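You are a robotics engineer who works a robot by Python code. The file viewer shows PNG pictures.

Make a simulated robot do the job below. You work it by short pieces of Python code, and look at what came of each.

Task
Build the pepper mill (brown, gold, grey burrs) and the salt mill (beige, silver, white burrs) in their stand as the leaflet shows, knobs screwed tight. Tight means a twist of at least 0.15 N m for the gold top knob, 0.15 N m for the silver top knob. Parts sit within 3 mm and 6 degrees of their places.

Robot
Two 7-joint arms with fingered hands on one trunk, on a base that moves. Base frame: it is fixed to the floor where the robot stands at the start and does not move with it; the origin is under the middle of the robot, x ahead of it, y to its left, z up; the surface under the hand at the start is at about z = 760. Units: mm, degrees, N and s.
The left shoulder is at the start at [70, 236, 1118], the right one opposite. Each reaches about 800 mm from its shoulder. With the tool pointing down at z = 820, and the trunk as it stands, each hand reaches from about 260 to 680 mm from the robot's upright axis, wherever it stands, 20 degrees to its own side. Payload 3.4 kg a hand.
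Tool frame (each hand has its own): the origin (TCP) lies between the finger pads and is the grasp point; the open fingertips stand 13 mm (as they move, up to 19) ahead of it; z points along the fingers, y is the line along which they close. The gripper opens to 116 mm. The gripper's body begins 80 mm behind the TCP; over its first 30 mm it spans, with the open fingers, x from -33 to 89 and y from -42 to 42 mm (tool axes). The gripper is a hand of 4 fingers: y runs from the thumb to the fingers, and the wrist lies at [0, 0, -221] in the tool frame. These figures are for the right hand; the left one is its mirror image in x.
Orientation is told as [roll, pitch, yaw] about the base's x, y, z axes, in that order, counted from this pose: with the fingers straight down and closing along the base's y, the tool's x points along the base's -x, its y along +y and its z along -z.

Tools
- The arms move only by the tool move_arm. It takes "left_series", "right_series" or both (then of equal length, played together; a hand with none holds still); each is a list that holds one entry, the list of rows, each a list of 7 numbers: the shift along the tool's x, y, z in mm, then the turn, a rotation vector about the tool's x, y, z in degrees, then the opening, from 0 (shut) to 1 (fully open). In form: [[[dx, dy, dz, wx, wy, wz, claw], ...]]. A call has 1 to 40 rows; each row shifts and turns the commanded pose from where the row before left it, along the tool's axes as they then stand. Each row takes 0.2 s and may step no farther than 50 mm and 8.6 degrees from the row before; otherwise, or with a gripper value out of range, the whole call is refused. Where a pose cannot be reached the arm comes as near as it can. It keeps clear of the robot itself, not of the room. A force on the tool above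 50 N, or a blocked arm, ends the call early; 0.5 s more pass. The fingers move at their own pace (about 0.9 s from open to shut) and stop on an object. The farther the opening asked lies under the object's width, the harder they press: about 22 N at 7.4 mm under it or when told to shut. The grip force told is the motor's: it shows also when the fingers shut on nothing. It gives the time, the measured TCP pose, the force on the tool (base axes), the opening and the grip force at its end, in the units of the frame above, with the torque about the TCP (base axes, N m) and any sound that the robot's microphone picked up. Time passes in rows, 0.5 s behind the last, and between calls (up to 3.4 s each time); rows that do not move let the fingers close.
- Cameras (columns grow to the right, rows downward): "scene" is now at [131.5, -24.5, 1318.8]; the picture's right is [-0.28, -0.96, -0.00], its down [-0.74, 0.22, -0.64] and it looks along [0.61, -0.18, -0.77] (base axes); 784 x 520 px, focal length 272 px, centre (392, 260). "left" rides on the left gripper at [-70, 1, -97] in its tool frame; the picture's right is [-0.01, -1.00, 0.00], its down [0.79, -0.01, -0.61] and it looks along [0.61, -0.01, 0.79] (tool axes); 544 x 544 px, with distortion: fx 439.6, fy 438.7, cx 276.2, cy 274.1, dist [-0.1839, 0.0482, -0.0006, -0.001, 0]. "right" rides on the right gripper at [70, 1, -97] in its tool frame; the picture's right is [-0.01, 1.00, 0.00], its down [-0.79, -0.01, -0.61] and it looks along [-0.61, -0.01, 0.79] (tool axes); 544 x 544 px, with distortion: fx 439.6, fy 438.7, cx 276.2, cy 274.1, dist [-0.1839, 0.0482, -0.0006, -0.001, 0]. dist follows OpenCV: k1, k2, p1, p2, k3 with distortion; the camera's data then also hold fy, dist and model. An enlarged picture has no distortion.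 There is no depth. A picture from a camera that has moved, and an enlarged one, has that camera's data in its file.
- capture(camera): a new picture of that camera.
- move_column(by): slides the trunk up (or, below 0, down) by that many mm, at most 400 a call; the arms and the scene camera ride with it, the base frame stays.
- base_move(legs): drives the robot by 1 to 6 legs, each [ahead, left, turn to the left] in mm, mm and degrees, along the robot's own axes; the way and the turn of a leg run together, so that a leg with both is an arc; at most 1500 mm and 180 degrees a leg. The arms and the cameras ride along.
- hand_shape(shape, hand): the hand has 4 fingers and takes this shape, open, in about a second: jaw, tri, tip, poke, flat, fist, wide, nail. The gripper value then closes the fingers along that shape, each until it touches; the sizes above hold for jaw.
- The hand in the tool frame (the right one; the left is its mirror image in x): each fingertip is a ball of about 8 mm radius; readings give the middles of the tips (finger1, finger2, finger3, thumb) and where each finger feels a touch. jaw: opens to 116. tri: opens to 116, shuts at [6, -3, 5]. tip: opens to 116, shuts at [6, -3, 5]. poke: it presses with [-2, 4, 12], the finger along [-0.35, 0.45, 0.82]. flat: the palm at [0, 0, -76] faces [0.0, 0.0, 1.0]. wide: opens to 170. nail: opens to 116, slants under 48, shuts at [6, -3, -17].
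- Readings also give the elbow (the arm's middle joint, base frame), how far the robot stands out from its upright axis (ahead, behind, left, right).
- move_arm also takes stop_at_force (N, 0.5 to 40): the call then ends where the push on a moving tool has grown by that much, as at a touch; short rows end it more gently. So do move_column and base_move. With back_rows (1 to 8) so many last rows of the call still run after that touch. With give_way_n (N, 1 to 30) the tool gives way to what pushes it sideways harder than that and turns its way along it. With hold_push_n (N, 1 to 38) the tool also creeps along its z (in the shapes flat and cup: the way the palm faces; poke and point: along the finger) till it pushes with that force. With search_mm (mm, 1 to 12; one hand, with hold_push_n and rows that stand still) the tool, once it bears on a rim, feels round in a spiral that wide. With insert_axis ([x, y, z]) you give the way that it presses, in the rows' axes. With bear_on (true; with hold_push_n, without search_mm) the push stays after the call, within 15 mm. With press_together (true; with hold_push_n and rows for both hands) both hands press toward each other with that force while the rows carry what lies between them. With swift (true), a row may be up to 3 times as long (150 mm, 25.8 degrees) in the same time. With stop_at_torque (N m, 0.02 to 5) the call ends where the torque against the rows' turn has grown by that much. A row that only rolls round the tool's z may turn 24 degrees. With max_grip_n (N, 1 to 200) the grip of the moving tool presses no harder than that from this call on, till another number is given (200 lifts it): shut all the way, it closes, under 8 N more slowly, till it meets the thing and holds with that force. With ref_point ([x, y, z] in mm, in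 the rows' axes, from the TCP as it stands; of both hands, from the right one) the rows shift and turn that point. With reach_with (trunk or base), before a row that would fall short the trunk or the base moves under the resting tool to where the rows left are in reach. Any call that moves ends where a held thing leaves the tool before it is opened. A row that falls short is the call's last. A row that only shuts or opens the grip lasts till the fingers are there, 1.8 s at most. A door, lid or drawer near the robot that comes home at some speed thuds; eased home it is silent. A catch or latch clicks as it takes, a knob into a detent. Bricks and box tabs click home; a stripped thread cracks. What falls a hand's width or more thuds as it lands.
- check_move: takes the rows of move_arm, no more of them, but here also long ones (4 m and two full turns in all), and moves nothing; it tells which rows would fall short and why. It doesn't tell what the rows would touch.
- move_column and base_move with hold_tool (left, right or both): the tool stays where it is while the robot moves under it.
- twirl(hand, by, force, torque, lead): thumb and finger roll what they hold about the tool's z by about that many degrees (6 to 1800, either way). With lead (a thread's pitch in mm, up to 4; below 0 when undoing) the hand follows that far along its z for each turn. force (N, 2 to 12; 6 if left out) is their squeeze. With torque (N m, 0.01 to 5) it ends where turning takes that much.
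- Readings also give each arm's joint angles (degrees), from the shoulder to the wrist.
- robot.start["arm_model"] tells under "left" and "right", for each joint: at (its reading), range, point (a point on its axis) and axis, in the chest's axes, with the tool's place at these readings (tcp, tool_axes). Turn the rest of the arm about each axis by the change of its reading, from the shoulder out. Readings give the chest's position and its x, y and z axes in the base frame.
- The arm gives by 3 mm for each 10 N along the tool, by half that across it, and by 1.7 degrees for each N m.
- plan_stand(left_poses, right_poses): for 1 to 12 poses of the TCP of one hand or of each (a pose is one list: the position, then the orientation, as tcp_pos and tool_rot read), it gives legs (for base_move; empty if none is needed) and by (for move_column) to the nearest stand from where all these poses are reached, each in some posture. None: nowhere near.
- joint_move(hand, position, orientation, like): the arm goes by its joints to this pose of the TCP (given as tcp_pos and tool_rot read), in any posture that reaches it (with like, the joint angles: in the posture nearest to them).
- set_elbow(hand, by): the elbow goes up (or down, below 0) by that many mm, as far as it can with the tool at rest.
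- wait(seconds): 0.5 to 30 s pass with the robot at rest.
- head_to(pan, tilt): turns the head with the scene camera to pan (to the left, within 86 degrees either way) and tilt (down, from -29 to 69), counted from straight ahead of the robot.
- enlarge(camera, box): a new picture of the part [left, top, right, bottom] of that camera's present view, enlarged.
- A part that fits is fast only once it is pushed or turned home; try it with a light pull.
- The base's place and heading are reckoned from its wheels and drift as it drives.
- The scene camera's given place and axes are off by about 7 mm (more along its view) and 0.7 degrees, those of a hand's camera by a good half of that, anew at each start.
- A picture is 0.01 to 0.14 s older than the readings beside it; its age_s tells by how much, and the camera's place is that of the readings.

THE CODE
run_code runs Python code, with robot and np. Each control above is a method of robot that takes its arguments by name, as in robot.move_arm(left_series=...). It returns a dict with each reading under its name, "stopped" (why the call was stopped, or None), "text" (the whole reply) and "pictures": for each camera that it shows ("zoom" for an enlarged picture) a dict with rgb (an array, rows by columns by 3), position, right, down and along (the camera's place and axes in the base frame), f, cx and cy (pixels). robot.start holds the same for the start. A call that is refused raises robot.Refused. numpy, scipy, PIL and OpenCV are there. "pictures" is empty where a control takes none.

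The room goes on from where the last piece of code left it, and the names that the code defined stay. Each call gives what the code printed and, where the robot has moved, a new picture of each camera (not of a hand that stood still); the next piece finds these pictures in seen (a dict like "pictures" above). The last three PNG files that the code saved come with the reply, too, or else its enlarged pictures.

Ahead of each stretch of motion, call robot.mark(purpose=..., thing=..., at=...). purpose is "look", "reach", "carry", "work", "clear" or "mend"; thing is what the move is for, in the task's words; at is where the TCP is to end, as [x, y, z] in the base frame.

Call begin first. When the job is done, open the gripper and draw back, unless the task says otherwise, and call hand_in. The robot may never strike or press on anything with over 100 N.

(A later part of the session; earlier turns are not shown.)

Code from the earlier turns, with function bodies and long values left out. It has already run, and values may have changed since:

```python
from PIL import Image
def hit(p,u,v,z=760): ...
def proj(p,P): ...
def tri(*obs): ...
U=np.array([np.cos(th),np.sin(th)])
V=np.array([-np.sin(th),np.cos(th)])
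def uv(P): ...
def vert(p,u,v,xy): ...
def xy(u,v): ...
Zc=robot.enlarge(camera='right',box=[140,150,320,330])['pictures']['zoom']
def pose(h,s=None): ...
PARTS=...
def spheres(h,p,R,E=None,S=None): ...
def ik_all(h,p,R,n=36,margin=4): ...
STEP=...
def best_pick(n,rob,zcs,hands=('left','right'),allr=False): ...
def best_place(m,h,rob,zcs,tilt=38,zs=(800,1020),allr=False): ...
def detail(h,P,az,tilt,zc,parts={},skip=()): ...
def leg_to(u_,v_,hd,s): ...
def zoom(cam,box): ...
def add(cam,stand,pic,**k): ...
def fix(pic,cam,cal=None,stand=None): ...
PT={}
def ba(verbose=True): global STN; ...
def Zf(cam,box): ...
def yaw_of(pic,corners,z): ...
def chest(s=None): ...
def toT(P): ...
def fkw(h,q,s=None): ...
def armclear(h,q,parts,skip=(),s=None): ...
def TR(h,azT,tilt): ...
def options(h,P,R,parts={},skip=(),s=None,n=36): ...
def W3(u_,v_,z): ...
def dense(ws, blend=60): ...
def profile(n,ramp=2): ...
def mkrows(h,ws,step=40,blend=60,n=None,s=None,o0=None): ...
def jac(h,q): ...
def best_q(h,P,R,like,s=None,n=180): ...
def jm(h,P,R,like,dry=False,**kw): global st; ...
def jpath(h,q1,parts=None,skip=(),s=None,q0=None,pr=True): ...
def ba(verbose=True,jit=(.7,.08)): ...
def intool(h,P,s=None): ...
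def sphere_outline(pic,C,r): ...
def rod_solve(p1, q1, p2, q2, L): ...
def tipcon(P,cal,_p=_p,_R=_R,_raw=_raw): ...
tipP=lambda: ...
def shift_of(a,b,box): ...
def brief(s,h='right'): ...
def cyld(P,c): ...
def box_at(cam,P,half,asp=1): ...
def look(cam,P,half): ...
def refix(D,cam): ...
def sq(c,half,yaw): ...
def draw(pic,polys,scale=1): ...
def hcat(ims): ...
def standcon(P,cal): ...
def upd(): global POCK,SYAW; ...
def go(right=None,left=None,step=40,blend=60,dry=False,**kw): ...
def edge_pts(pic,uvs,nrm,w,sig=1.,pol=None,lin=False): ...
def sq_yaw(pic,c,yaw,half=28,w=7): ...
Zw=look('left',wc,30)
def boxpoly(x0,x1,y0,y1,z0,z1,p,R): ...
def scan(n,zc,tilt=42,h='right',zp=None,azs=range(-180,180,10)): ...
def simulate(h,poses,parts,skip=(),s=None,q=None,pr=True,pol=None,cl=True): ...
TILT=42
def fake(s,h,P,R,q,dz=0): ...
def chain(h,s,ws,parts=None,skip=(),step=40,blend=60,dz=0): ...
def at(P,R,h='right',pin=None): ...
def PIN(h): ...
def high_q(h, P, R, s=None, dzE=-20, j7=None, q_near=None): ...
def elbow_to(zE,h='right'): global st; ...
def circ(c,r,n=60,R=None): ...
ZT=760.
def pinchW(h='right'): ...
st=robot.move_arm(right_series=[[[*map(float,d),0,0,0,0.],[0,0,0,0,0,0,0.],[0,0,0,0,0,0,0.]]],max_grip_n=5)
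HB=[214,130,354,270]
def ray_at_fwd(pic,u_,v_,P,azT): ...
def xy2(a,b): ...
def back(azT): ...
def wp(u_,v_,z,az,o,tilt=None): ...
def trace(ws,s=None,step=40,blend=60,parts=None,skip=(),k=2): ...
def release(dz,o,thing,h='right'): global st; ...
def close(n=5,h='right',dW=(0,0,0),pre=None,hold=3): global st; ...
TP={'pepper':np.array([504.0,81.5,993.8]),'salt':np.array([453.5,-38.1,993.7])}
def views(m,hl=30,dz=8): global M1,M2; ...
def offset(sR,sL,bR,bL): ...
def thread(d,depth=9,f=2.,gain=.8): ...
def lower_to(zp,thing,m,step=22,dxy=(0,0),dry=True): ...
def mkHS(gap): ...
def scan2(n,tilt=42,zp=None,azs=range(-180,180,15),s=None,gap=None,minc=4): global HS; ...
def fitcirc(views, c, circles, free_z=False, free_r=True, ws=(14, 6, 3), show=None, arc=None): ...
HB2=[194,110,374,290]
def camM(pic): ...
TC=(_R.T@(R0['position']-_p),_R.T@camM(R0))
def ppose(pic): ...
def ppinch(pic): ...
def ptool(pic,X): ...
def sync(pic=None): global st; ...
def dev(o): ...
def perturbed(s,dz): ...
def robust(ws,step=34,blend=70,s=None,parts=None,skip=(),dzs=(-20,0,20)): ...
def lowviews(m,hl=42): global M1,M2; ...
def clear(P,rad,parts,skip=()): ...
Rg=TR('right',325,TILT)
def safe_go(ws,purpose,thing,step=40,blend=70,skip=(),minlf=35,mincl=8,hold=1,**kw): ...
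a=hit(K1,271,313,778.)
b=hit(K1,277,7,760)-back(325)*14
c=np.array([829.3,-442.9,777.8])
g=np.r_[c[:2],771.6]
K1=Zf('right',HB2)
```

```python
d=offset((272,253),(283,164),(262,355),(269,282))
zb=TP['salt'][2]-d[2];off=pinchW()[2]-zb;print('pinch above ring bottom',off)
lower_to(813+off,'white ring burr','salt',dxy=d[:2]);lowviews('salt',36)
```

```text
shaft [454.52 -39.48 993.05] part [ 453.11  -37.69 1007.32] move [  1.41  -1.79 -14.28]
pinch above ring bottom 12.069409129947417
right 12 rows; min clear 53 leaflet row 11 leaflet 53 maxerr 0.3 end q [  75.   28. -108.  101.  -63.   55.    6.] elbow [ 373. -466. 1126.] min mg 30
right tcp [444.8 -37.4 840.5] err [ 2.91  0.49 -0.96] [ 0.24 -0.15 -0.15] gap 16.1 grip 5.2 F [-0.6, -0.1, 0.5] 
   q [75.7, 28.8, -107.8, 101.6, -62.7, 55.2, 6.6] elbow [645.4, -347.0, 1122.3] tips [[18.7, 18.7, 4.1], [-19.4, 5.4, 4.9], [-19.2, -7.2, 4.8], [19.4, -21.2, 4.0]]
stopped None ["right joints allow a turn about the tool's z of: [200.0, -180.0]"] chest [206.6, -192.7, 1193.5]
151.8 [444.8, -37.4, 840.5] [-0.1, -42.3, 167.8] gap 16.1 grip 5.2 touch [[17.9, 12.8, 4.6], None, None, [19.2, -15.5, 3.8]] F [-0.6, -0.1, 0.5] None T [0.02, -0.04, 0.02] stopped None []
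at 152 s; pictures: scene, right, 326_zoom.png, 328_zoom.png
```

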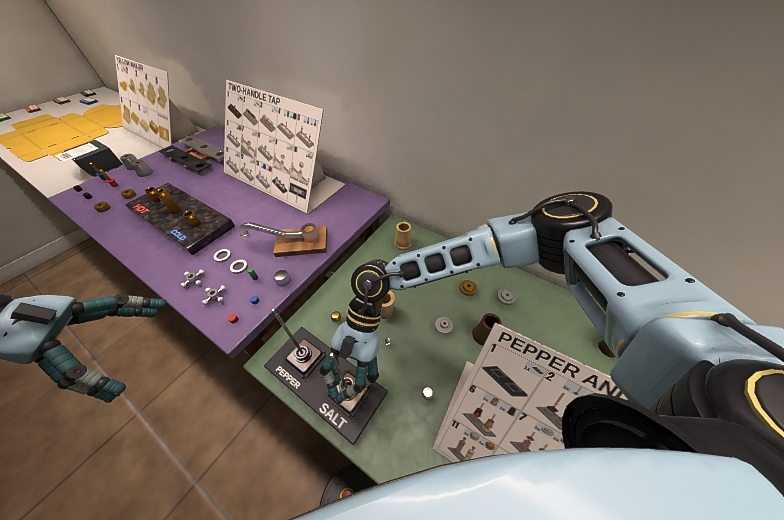

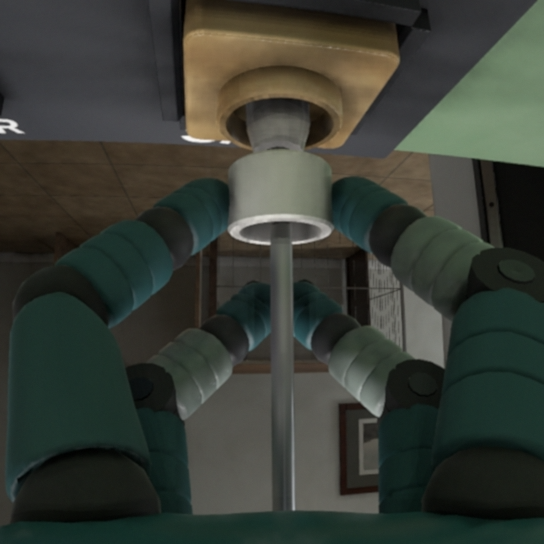

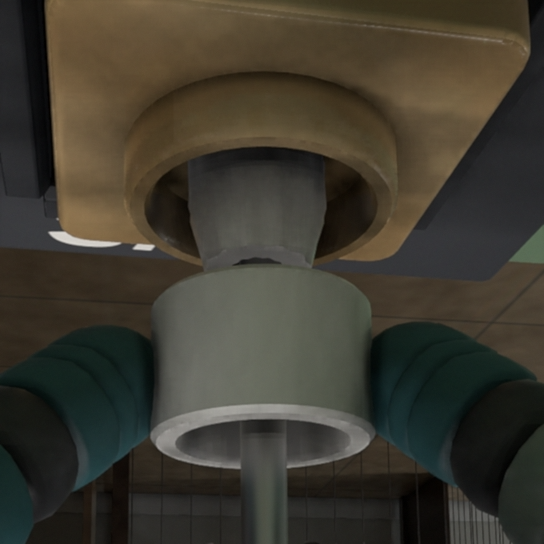

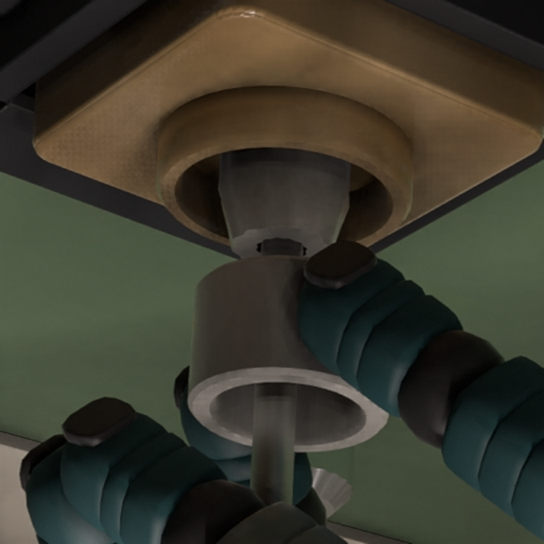

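```python
d=offset((263.5,436),(274.5,408),(263,436),(287,408))
p,R=pose('right');l=np.r_[d[:2]*.85,0];dz=808.8-pinchW()[2]
go(right=[(p+l+[0,0,-2],R,0),(p+l+[0,0,dz],R,0)],step=4,blend=1,stop_at_force=2.);brief(st);lowviews('salt',36);print(pinchW())
```

```text
shaft [454.28 -39.44 830.89] part [456.15 -39.77 830.47] move [-1.86  0.33  0.42]
right tcp [443.9 -36.4 821.9] err [ 1.72  1.61 -3.29] [ 0.26 -0.14 -0.3 ] gap 16.1 grip 4.8 F [0.5, -0.2, -0.3] 
   q [73.7, 27.6, -108.4, 99.2, -63.5, 54.2, 5.2] elbow [644.5, -343.7, 1113.8] tips [[18.7, 18.7, 4.1], [-19.4, 5.4, 4.9], [-19.2, -7.2, 4.8], [19.4, -21.2, 4.0]]
stopped None ["right joints allow a turn about the tool's z of: [200.0, -180.0]"] chest [206.6, -192.8, 1193.5]
153.6 [443.9, -36.4, 821.9] [-0.1, -42.3, 167.7] gap 16.1 grip 4.8 touch [[18.2, 13.7, 4.7], None, None, [19.8, -14.5, 3.9]] F [0.5, -0.2, -0.3] None T [0.01, 0.0, 0.0] stopped None []
[451.7  -40.41 808.55]
at 154 s; pictures: scene, right, 331_zoom.png, 333_zoom.png
```

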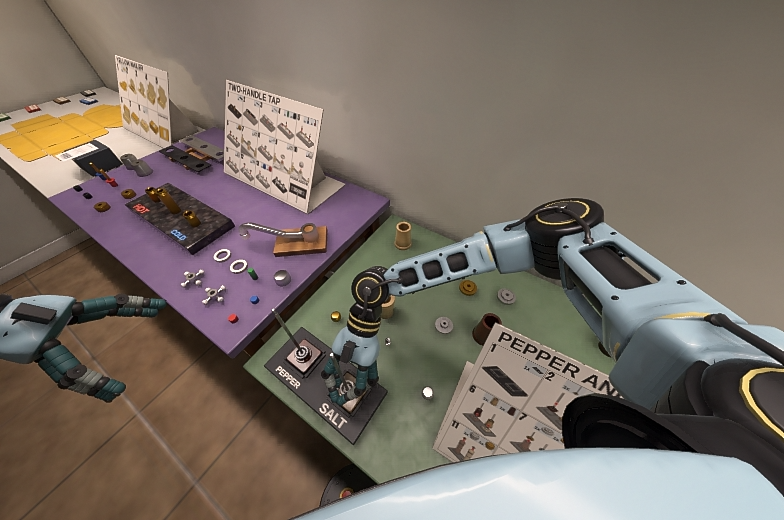

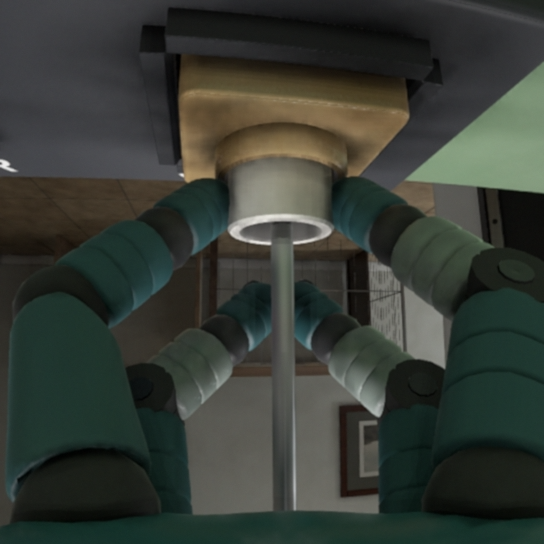

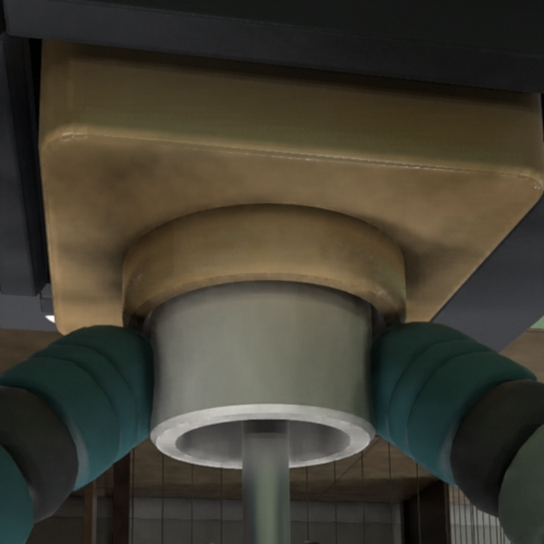

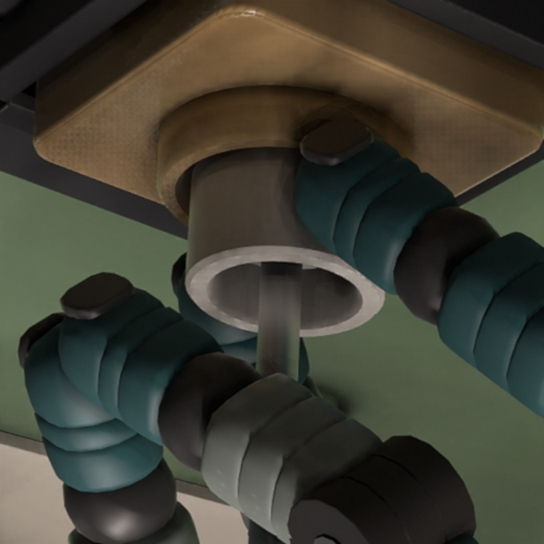

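```python
release(0,.33,'white ring burr');sync()
sp=W3(*PARTS['spring1'][:2],772);Sa=look('left',sp,22);Sb=look('scene',sp,44);print(proj(Sa,sp),proj(Sb,sp))
PARTS['spring1']=PARTS['spring1'][:2]+(6,25)
scan2('spring1',zp=16,azs=range(-180,180,10),gap=22);scan2('spring2',zp=16,azs=range(-180,180,10),gap=22)
M1=Zf('right',[164,40,404,280])
```

```text
154.7 [443.8, -36.3, 821.9] [-0.1, -42.3, 167.7] gap 38.8 grip 0.1 touch None F [0.1, 0.4, -0.3] [0.09, 0.04, 0.06] T [0.03, 0.0, -0.01] stopped None []
[267.57 278.84] [390.86 261.36]
spring1 -60 hand 7 beigeUp  | [  83   -5 -128   70  -81   94  -86] Ez1141 leaf77 mg18 | [  83   -5 -128   70   99  -94   94] Ez1141 leaf77 mg18
spring1 -50 hand 6 beigeUp  | [  83   -5 -128   75  -87   94  -90] Ez1143 leaf78 mg18 | [  83   -5 -128   75   93  -94   90] Ez1143 leaf78 mg18
spring1 -40 hand 7 beigeUp  | [  83   -4 -128   80  -93   94  -93] Ez1145 leaf80 mg19 | [  83   -4 -128   80   87  -94   87] Ez1145 leaf80 mg19
spring1 -30 hand 11 beigeUp  | [  84   -3 -128   86 -100   93  -96] Ez1148 leaf81 mg19 | [  84   -3 -128   86   80  -93   84] Ez1148 leaf81 mg19
spring1 20 hand 5 saltshaft  | [-19  -6 -37 113 128  78 151] Ez931 leaf60 mg17 | [-19  -6 -37 113 -52 -78 -29] Ez931 leaf60 mg17
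spring1 30 hand 22 beigeUp  | [-25  -9 -32 117 130  67 137] Ez941 leaf60 mg14 | [-25  -9 -32 117 -50 -67 -43] Ez941 leaf60 mg14
spring1 40 hand 24 beigeUp  | [-28  -6 -30 120 139  62 125] Ez943 leaf50 mg17 | [-28  -6 -30 120 -41 -62 -55] Ez943 leaf50 mg17
spring1 50 hand 21 beigeUp  | [-32 -10 -24 123 149  55 105] Ez954 leaf37 mg13 | [-32 -10 -24 123 -31 -55 -75] Ez954 leaf37 mg13
spring1 120 hand 7 beigeUp  | [  73   57 -119  116 -122   16   91] Ez1131 leaf28 mg28 | [  83   53 -130  116   48  -11  -74] Ez1152 leaf28 mg17
spring1 130 hand 7 beigeUp  | [  83   52 -128  112  -79   13   47] Ez1153 leaf45 mg19 | [  83   52 -128  112  101  -13 -133] Ez1153 leaf45 mg19
spring1 140 hand 5 beigeUp  | [  83   50 -127  107  -56   21   19] Ez1152 leaf57 mg20 | [  74   53 -116  107  113  -26 -155] Ez1131 leaf56 mg17
spring2 -180 hand 10 beigehead  | [  35   85 -124   40  -26   83 -116] Ez1145 leaf80 mg23 | [-25  85 -49  40 140 -85  68] Ez1143 leaf75 mg24
spring2 -120 hand 4 beigehead  | [ -37  109  -52   88  -71   44 -115] Ez1238 leaf116 mg29 | [-37 109 -52  88 109 -44  65] Ez1238 leaf116 mg29
spring2 -110 hand 8 beigehead  | [ -32  110  -56   94  -86   42 -109] Ez1246 leaf103 mg34 | [-32 110 -56  94  94 -42  71] Ez1246 leaf103 mg34
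spring2 60 hand 20 beigehead  | [  99  140 -138   60  -25   64  -31] Ez1142 leaf35 mg7 | [  99  140 -138   60  155  -64  149] Ez1142 leaf35 mg7
spring2 70 hand 20 beigehead  | [ 106  138 -136   52  -34   75  -35] Ez1123 leaf28 mg9 | [ 106  138 -136   52  146  -75  145] Ez1123 leaf28 mg9
spring2 170 hand 5 beigehead  | [  22   79 -124   27   -8   90 -116] Ez1117 leaf56 mg23 | [ -7  80 -73  27 151 -92  69] Ez1117 leaf54 mg13
at 155 s; pictures: scene, right, 338_zoom.png, 340_zoom.png, 341_zoom.png
```

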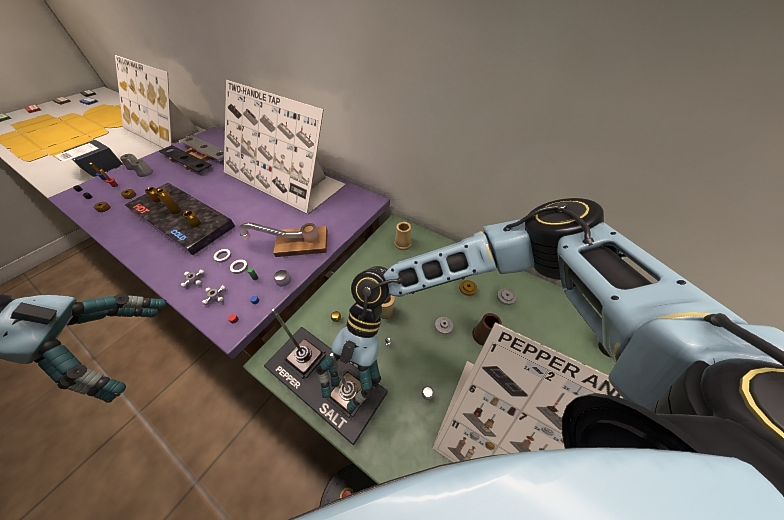

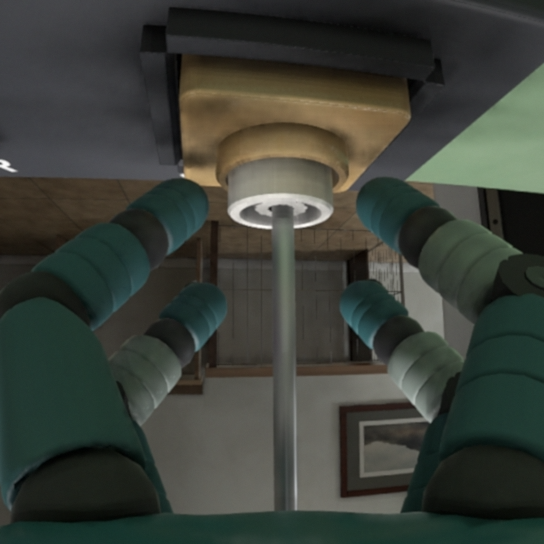

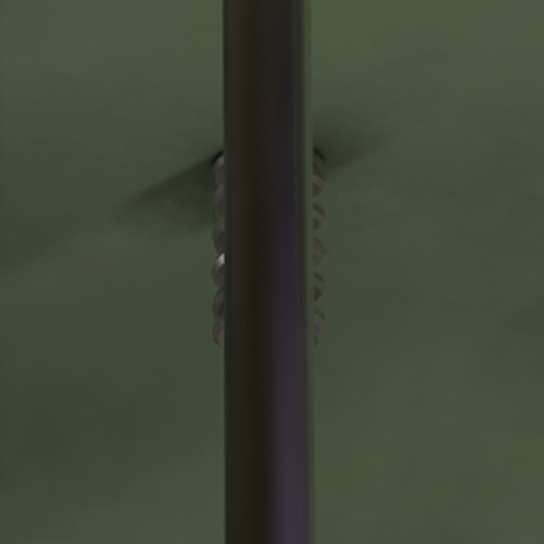

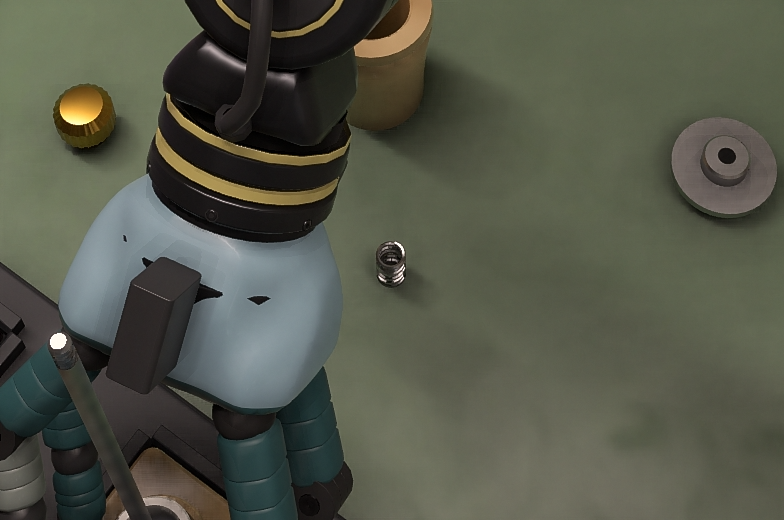

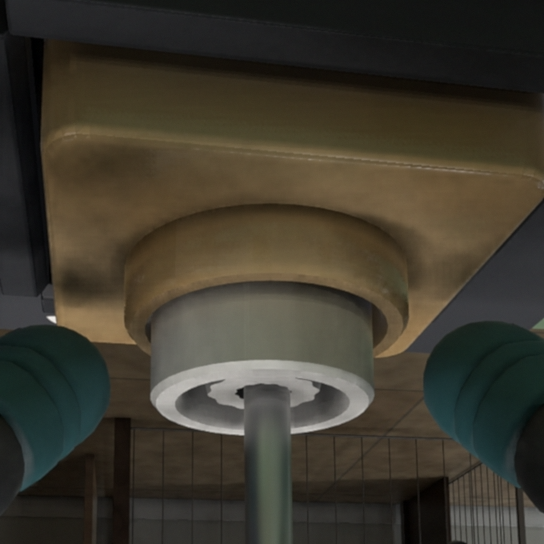

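```python
sp1=hit(Sb,391,254,781.5);print(sp1,uv(sp1));PARTS['spring1']=tuple(uv(sp1)[:2])+(6,22);HS=mkHS(20)
p,R=pose('right');g=np.r_[sp1[:2],774.]
for az in (128,135):
    Rg=TR('right',az,TILT)
    ws=[(p+back(188)*50+[0,0,45],R,.25),wp(200,-262,890,160,.2),(at(g+[0,0,85],Rg),Rg,.18),(at(g+[0,0,40],Rg),Rg,.18)]
    f=chain('right',st,ws,blend=40,skip=('saltshaft',));chain('right',f,[(at(g,Rg),Rg,.18)],skip=('spring1',))
    P_,rad=spheres('right',at(g,Rg),Rg);dd=cyld(toT(P_),PARTS['beigeUp'])-rad;k=np.argsort(dd)[:3];print([(HS[i].tolist(),round(dd[i]),round(P_[i,2]-ZT)) for i in k])
```

```text
[581.33 -93.61 781.5 ] [ 228.33 -253.12  781.5 ]
right 14 rows; min clear 20 beigeUp row 13 leaflet 31 maxerr 0.2 end q [  81.   59. -119.  118.  -92.   21.   60.] elbow [ 404. -604. 1154.] min mg 20
right 1 rows; min clear 8 beigeUp row 0 leaflet 41 maxerr 0.1 end q [  76.   55. -120.  112.  -91.   16.   57.] elbow [ 402. -589. 1136.] min mg 27
[([-19.0, -42.6, -36.0, 12.0], 8, 70), ([19.0, -42.6, -36.0, 12.0], 14, 44), ([-19.0, -35.3, -58.0, 12.0], 22, 86)]
right 13 rows; min clear 16 beigeUp row 12 leaflet 45 maxerr 0.2 end q [  78.   58. -115.  115.  -78.   26.   42.] elbow [ 403. -601. 1149.] min mg 24
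right 1 rows; min clear 9 beigeUp row 0 leaflet 49 maxerr 0.1 end q [  73.   55. -115.  109.  -76.   22.   36.] elbow [ 400. -588. 1129.] min mg 32
[([-19.0, -42.6, -36.0, 12.0], 9, 70), ([19.0, -42.6, -36.0, 12.0], 9, 44), ([-19.0, -35.3, -58.0, 12.0], 21, 86)]
at 155 s; pictures: none, as the robot has not moved
```

```python
Rg=TR('right',135,TILT)
ws=[(p+back(188)*50+[0,0,45],R,.27),wp(200,-262,890,160,.2),(at(g+[0,0,85],Rg),Rg,.18),(at(g+[0,0,40],Rg),Rg,.18)]
if safe_go(ws,'reach','spring',blend=40,skip=('saltshaft',)):
    K1=look('right',g,60);sync(K1);print(proj(K1,[sp1,sp1-[0,0,21.5]]),armclear('right',np.array(st['right_joint angles']),PARTS,('spring1',)))
```

```text
right 13 rows; min clear 16 beigeUp row 12 leaflet 45 maxerr 0.2 end q [  78.   58. -115.  115.  -78.   26.   42.] elbow [ 403. -601. 1149.] min mg 24
right tcp [579.9 -83.2 828.9] err [ 3.82 -0.04 -1.41] [ 0.22 -0.23 -0.17] gap 20.8 grip 0.1 F [0.0, -0.1, 0.0] 
   q [77.9, 58.0, -114.8, 115.0, -79.0, 25.7, 42.3] elbow [627.6, -480.2, 1147.1] tips [[19.5, 19.7, 4.2], [-19.3, 18.4, 5.6], [-19.1, -18.5, 5.5], [19.0, -19.1, 4.5]]
stopped None ["right joints allow a turn about the tool's z of: [170.0, -210.0]"] chest [206.2, -195.2, 1194.3]
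[[269.39 380.21]
 [267.36 112.44]] (np.float64(16.527576705578625), 'beigeUp', np.float64(44.16668787962884))
at 158 s; pictures: scene, right, 346_zoom.png
```

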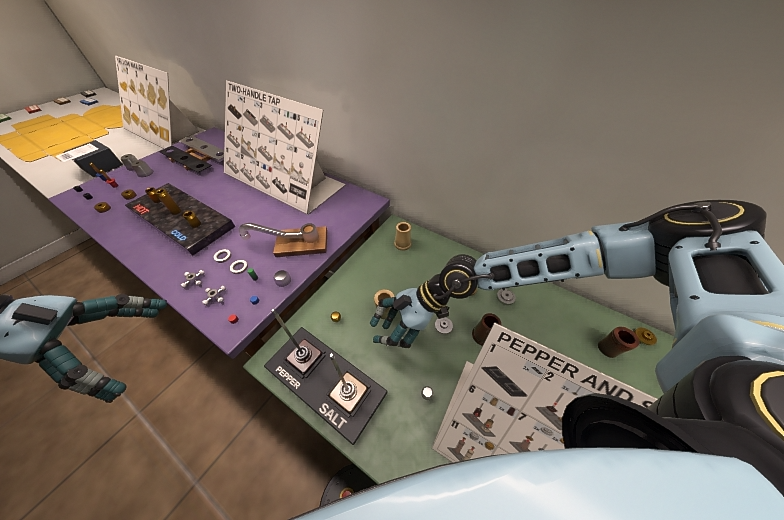

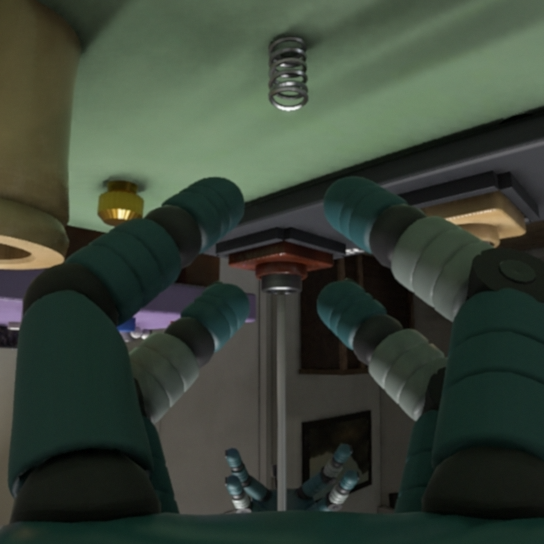

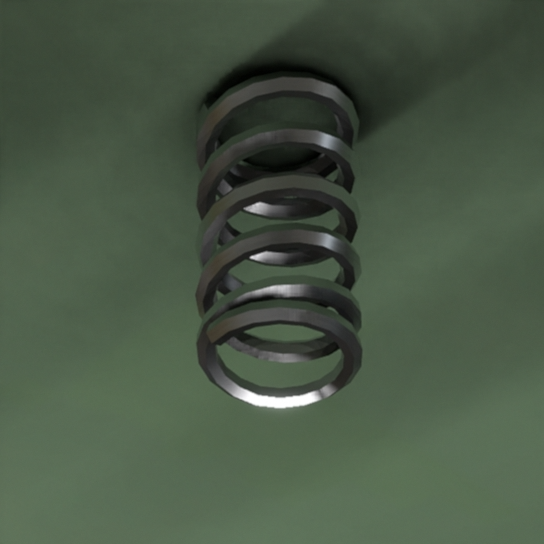

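```python
b=hit(K1,277,126,760.8);t_=vert(K1,279,358,b);print(b,t_,'OD',166*((t_-K1['position'])@K1['along'])/K1['f'],tri((K1,279,358),(Sb,391,254)))
c=(b+np.r_[tri((K1,279,358),(Sb,391,254))[0][:2],760.8])/2
g=np.r_[c[:2],773.];robot.mark(purpose='reach',thing='spring',at=list(map(float,at(g,Rg))))
go(right=[(at(g,Rg),Rg,.18)],step=13,hold=1)
K1=Zf('right',HB);sync(K1);print(pinchW()-g)
Image.fromarray(draw(K1,[circ(np.r_[pinchW()[:2],z_],5.8) for z_ in (760.8,779.2)])).save('o.png')
```

```text
[580.52 -93.54 760.8 ] [580.52 -93.54 779.51] OD 11.882299938772432 (array([581.31, -93.88, 780.25]), [0.6, 0.6])
right tcp [579.1 -83.4 786.6] err [ 3.43 -0.14 -2.71] [ 0.22 -0.23 -0.17] gap 20.8 grip 0.0 F [0.4, 0.4, -0.4] 
   q [71.4, 54.3, -114.4, 108.6, -77.3, 22.1, 36.7] elbow [627.3, -469.7, 1125.1] tips [[19.5, 19.7, 4.2], [-19.3, 18.4, 5.6], [-19.1, -18.5, 5.5], [19.0, -19.1, 4.5]]
stopped None ["right joints allow a turn about the tool's z of: [200.0, -210.0]"] chest [206.2, -195.1, 1194.3]
[ 1.98  0.06 -1.06]
at 159 s; pictures: scene, right, o.png
```

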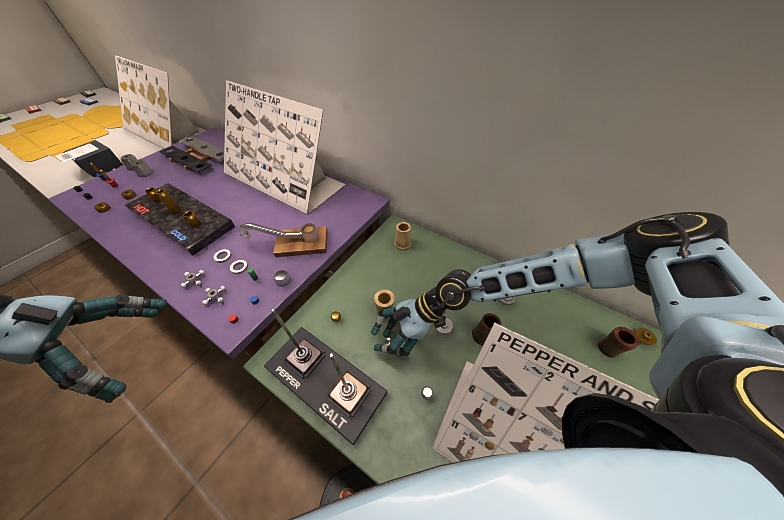

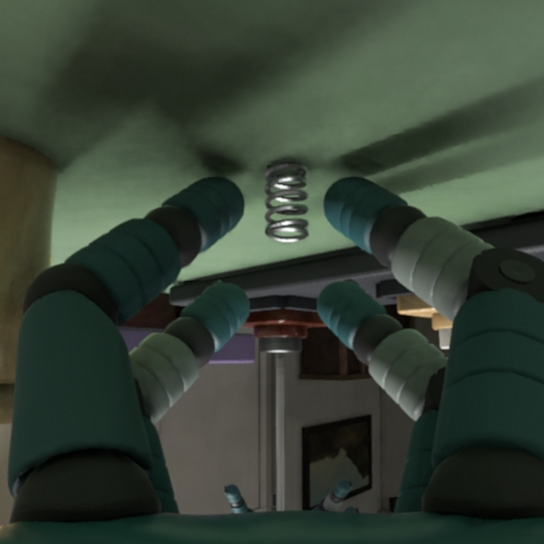

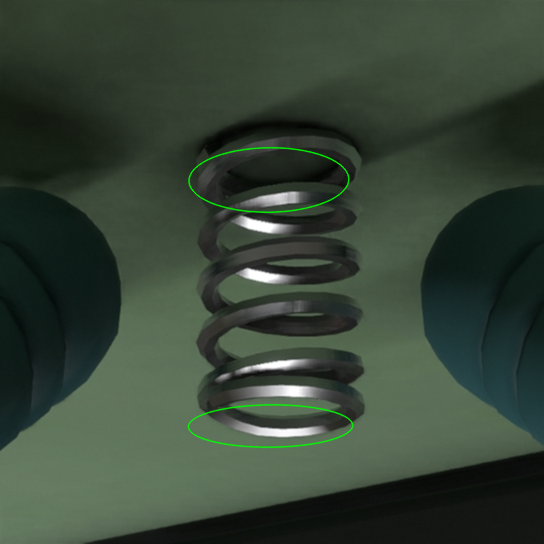

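```python
close(3.5,dW=(-1.1,0.3,0),pre=.145,hold=7);K1=Zf('right',HB);sync(K1)
```

```text
161.5 [577.7, -82.7, 786.5] [-0.3, -42.0, 114.8] gap 3.8 grip 3.0 touch [[19.8, 8.7, 7.0], None, None, [17.8, -5.0, 5.5]] F [-0.1, 0.6, 0.2] [-0.24, -0.31, 1.31] T [-0.05, 0.02, 0.02] stopped None []
[[19.1, 12.8, 5.0], [-18.9, 6.3, 3.6], [-19.7, -7.2, 3.6], [19.3, -10.7, 5.4]]
at 162 s; pictures: scene, right, 352_zoom.png
```

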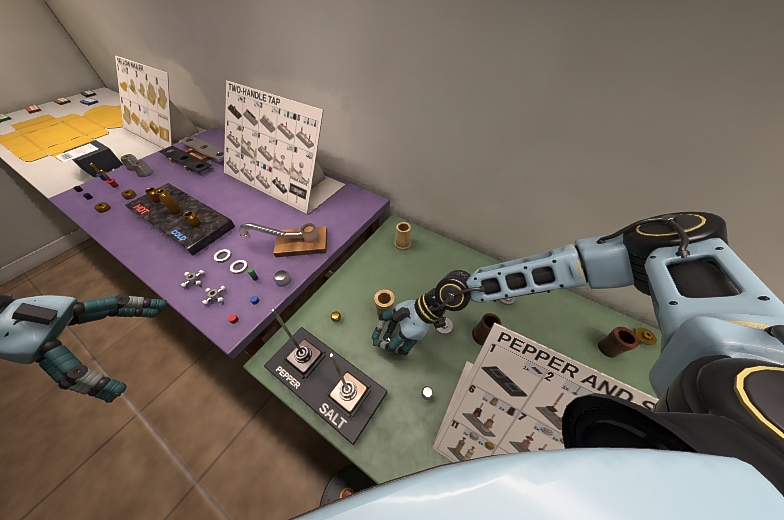

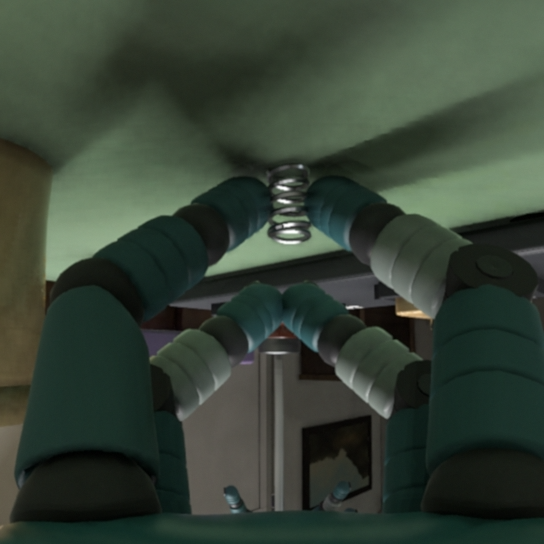

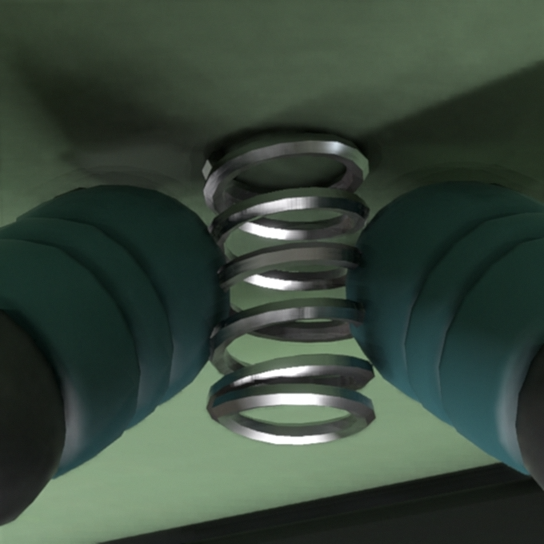

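```python
TC=(np.array([70.,1.,-97.]),TC[1]);sync(K1);del PARTS['spring1']
X=ray_at_fwd(K1,288,175,ppinch(K1),135);cb=ptool(K1,X);print(X-ppinch(K1))
p,R=pose('right');Rp=TR('right',170,TILT);P2=at(TP['pepper']+[0,0,9.8],Rp,pin=cb)
ws=[(p+[0,0,120],R,0),(P2+np.r_[U*60-V*30,20],TR('right',162,TILT),0),(P2+[0,0,14],Rp,0),(P2,Rp,0)]
if safe_go(ws,'carry','spring',step=32,blend=50,skip=('pepshaft',),mincl=5,hold=2):
    brief(st);views('pepper',hl=32,dz=10);sync(M1)
```

```text
[-1.44 -0.66 -9.83]
right 15 rows; min clear 10 beigeUp row 0 leaflet 44 maxerr 0.2 end q [ 93.  18. -93.  89. -52.  63.  30.] elbow [ 353. -417. 1206.] min mg 22
right tcp [ 495.1   91.6 1028.4] err [ 0.6   3.16 -1.34] [-0.1  -0.17 -0.1 ] gap 3.4 grip 3.0 F [0.3, -0.7, -0.6] 
   q [93.7, 17.9, -93.8, 89.0, -51.4, 62.4, 30.4] elbow [642.4, -289.3, 1207.9] tips [[19.1, 12.8, 5.0], [-18.9, 6.3, 3.6], [-19.7, -7.2, 3.6], [19.3, -10.7, 5.4]]
stopped None ["right joints allow a turn about the tool's z of: [190.0, -210.0]"] chest [206.6, -194.6, 1191.2]
165.0 [495.1, 91.6, 1028.4] [0.0, -41.8, 149.6] gap 3.4 grip 3.0 touch [[18.8, 7.2, 4.9], None, None, [18.3, -5.1, 4.7]] F [0.3, -0.7, -0.6] [-0.32, -0.05, 0.07] T [-0.02, 0.02, 0.03] stopped None []
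tip expected [306.65 218.52] [269.05 155.85]
at 165 s; pictures: scene, right, 356_zoom.png, 358_zoom.png
```

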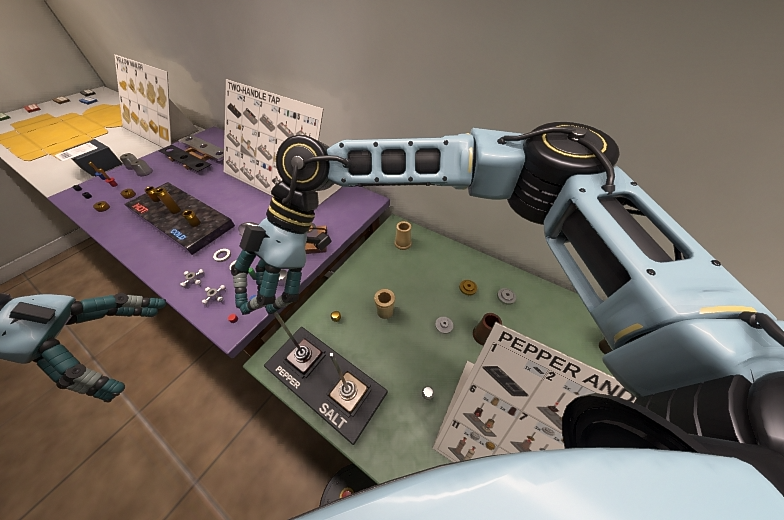

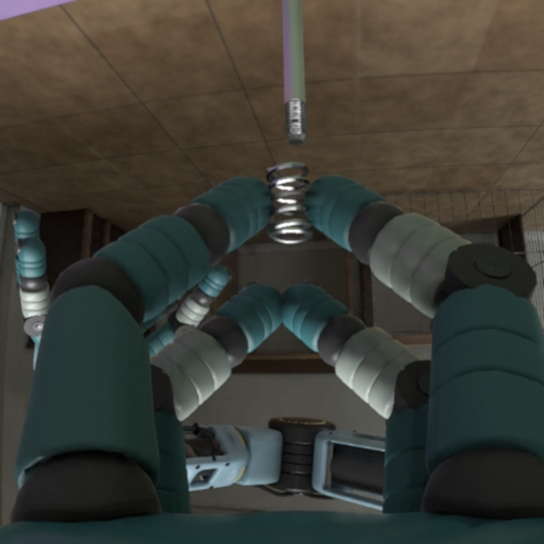

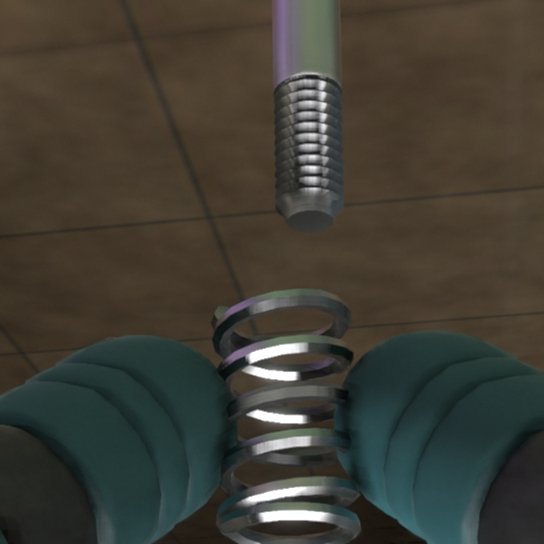

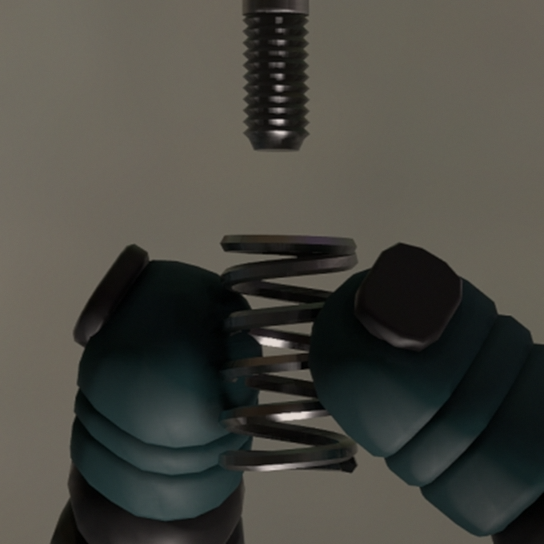

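```python
d=offset((310,220),(276,150),(283,316),(289,237))
def approach(d,gap=2.7,gain=.9):
    p,R=pose('right');l=np.r_[d[:2]*gain,0];dz=min(d[2]+gap,0)
    go(right=[(p+l+[0,0,dz*.5],R,0),(p+l+[0,0,dz],R,0)],step=3.5,blend=1.5,hold=1)
approach(d);views('pepper',hl=32,dz=6);sync(M1)
```

```text
shaft [505.06  80.62 993.2 ] part [ 505.03   83.38 1000.88] move [ 0.03 -2.76 -7.68]
right tcp [ 495.7   88.7 1023.7] err [ 0.81  0.53 -0.69] [ 0.12 -0.2  -0.09] gap 3.4 grip 2.7 F [-0.2, -0.5, -0.1] 
   q [93.3, 18.5, -94.1, 89.8, -51.8, 61.8, 30.3] elbow [643.6, -296.0, 1205.9] tips [[19.1, 12.8, 5.0], [-18.9, 6.3, 3.6], [-19.7, -7.2, 3.6], [19.3, -10.7, 5.4]]
stopped None ["right joints allow a turn about the tool's z of: [190.0, -210.0]"] chest [206.6, -194.6, 1191.2]
tip expected [263.62 290.7 ] [268.68 198.28]
at 166 s; pictures: scene, right, 361_zoom.png, 363_zoom.png
```

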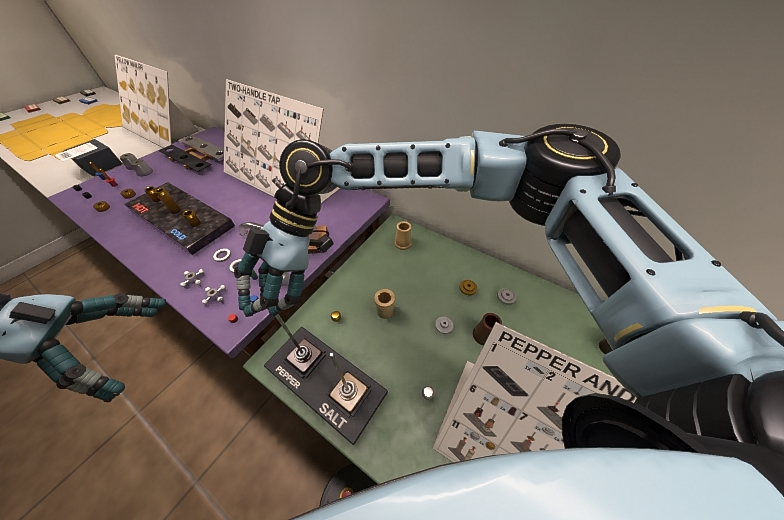

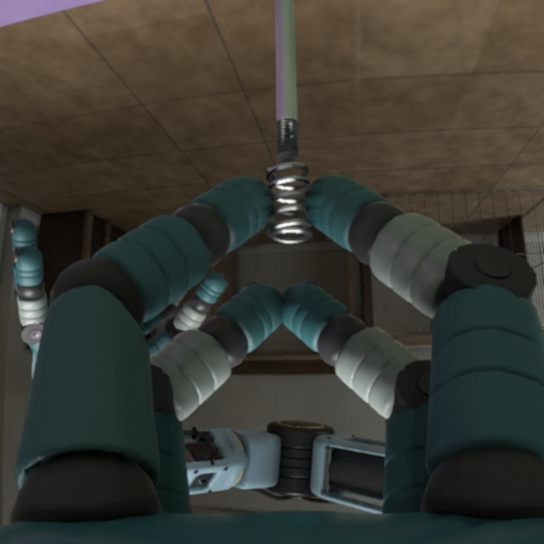

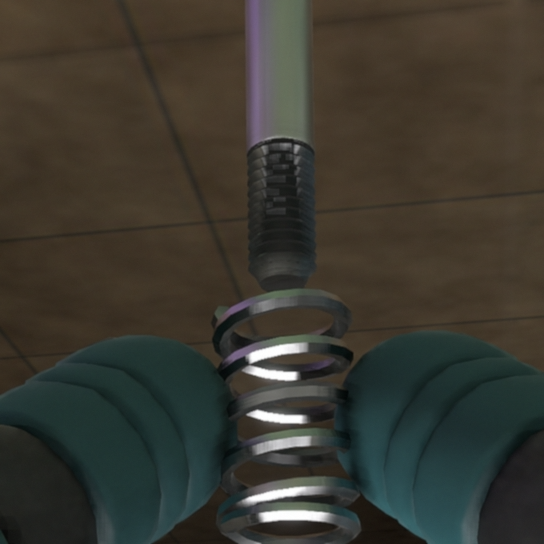

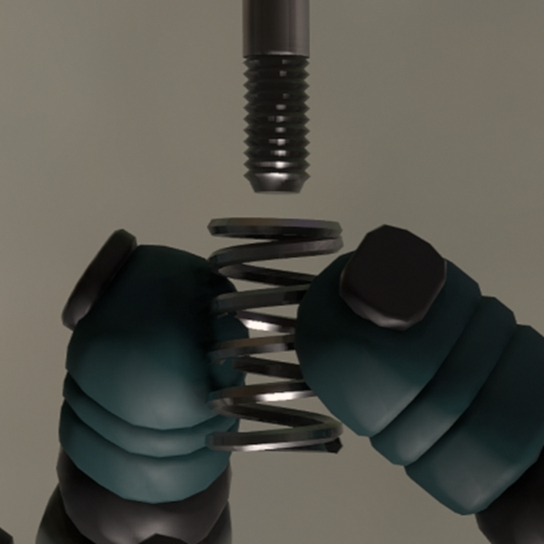

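```python
d=offset((282,284),(276.5,192),(283,316),(275.5,220))
thread(d,depth=12,f=1.6);views('pepper',hl=32,dz=0);sync(M1)
```

```text
shaft [506.08  78.52 993.01] part [505.96  78.53 995.47] move [ 0.12 -0.01 -2.47]
right tcp [ 494.9   87.8 1010.9] err [-0.15  1.54  1.45] [ 0.1  -0.21 -0.08] gap 3.6 grip 2.9 F [-0.3, 1.6, 0.3] 
   q [91.9, 18.5, -94.9, 89.7, -52.7, 60.8, 29.5] elbow [644.6, -295.2, 1198.0] tips [[19.1, 12.8, 5.0], [-18.9, 6.3, 3.6], [-19.7, -7.2, 3.6], [19.3, -10.7, 5.4]]
stopped None ["right joints allow a turn about the tool's z of: [190.0, -210.0]"] chest [206.6, -194.5, 1191.2]
167.7 [494.9, 87.8, 1010.9] [0.0, -41.8, 149.5] gap 3.6 grip 2.9 touch [[18.4, 7.2, 4.5], None, None, [16.7, -5.6, 5.1]] F [-0.3, 1.6, 0.3] None T [0.0, -0.04, -0.01] stopped None []
tip expected [284.42 432.02] [268.57 265.9 ]
at 168 s; pictures: scene, right, 366_zoom.png, 368_zoom.png
```

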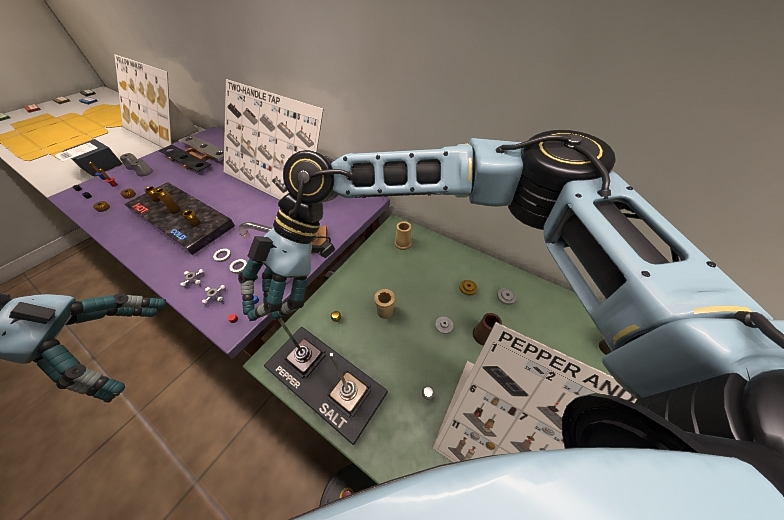

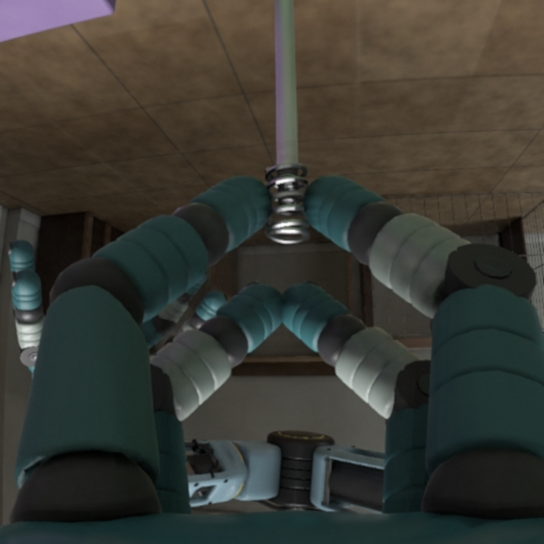

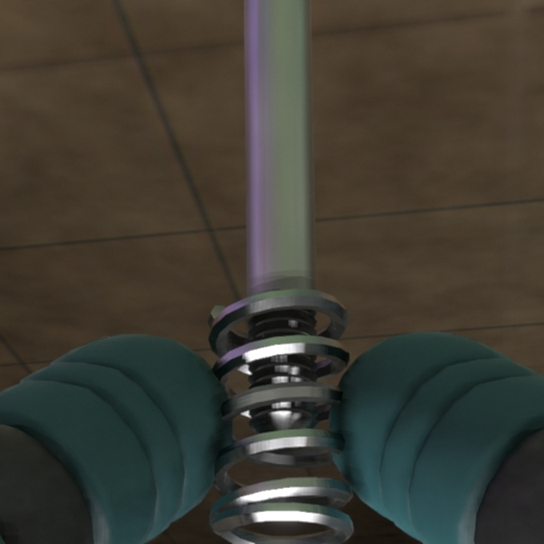

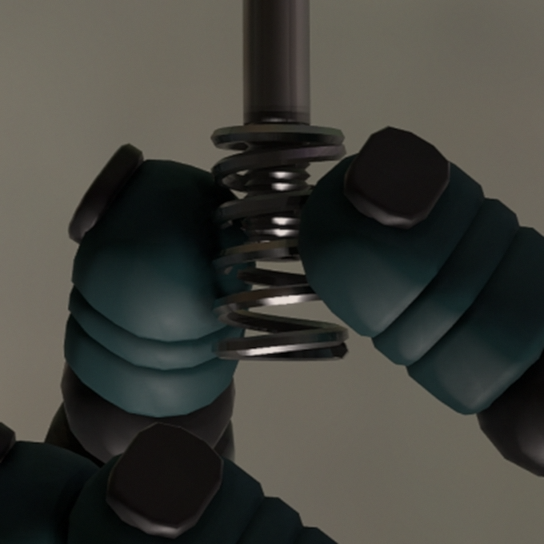

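```python
if lower_to(822.5,'spring','pepper',dxy=(-.5,0)): release(0,.2,'spring')
M1=Zf('right',[164,40,404,280]);sync(M1)
Zc_=fix(Zc,'right',stand=STN[1]);Zw_=refix(Zw,'left')
print(uv(hit(Zc_,93,152,761)),uv(hit(Zc_,89,168,779)),uv(xy2((Zc_,89,168),(Zw_,183,490))[0]))
for n in ('beigehead','brownhead'):
    PARTS[n]=PARTS[n][:2]+(19,40);PARTS[n+'2']=PARTS[n][:2]+(28.5,31);STEP[n+'2']=10
PARTS['spring2']=tuple(uv(xy2((Zc_,89,168),(Zw_,183,490))[0])[:2])+(6,20)
scan2('spring2',zp=13,azs=range(-180,-80,10),gap=22,minc=0);scan2('spring2',zp=13,azs=range(150,180,10),gap=22,minc=0)
```

```text
right 11 rows; min clear 53 leaflet row 10 leaflet 53 maxerr 0.2 end q [  74.   13. -103.   76.  -59.   52.   14.] elbow [ 329. -406. 1110.] min mg 36
right tcp [494.4  87.5 836.9] err [ 0.54 -0.95 -1.89] [ 0.12 -0.19 -0.09] gap 3.6 grip 2.2 F [-0.3, -0.2, -0.7] 
   q [73.5, 13.3, -102.4, 77.0, -59.9, 51.6, 15.2] elbow [622.7, -275.9, 1108.9] tips [[19.1, 12.8, 5.0], [-18.9, 6.3, 3.6], [-19.7, -7.2, 3.6], [19.3, -10.7, 5.4]]
stopped None ["right joints allow a turn about the tool's z of: [190.0, -190.0]"] chest [206.5, -194.5, 1191.2]
170.4 [494.4, 87.5, 836.9] [0.0, -41.8, 149.5] gap 3.6 grip 2.2 touch [[18.8, 7.3, 4.8], None, None, [18.9, -5.5, 4.7]] F [-0.3, -0.2, -0.7] None T [0.03, 0.04, 0.01] stopped None []
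171.5 [494.6, 87.5, 837.0] [0.0, -41.8, 149.5] gap 24.6 grip 0.1 touch None F [-0.6, -0.8, -0.8] [0.07, 0.12, -0.01] T [0.0, -0.01, 0.01] stopped None []
[ 404.02 -889.83  761.  ] [ 404.04 -888.47  779.  ] [ 403.83 -888.36  759.43]
spring2 -180 hand 12 beigehead2  | [  36   85 -124   40  -26   83 -116] Ez1143 leaf78 mg23 | [-25  85 -50  40 139 -85  69] Ez1140 leaf73 mg25
spring2 -170 hand 4 beigehead  | [ -53   89  -24   50  -44   79 -114] Ez1161 leaf91 mg13 | [-53  89 -24  50 136 -79  66] Ez1161 leaf91 mg13
spring2 -120 hand 9 beigehead2  | [ -37  109  -51   88  -71   45 -115] Ez1235 leaf116 mg29 | [-37 109 -51  88 109 -45  65] Ez1235 leaf116 mg29
spring2 -110 hand 10 beigehead2  | [ -32  110  -56   94  -86   42 -109] Ez1243 leaf104 mg34 | [-32 110 -56  94  94 -42  71] Ez1243 leaf104 mg34
spring2 170 hand 7 beigehead2  | [  23   79 -125   28   -8   90 -115] Ez1115 leaf55 mg22 | [ -7  80 -73  28 150 -91  69] Ez1115 leaf52 mg14
at 172 s; pictures: scene, right, 372_zoom.png
```

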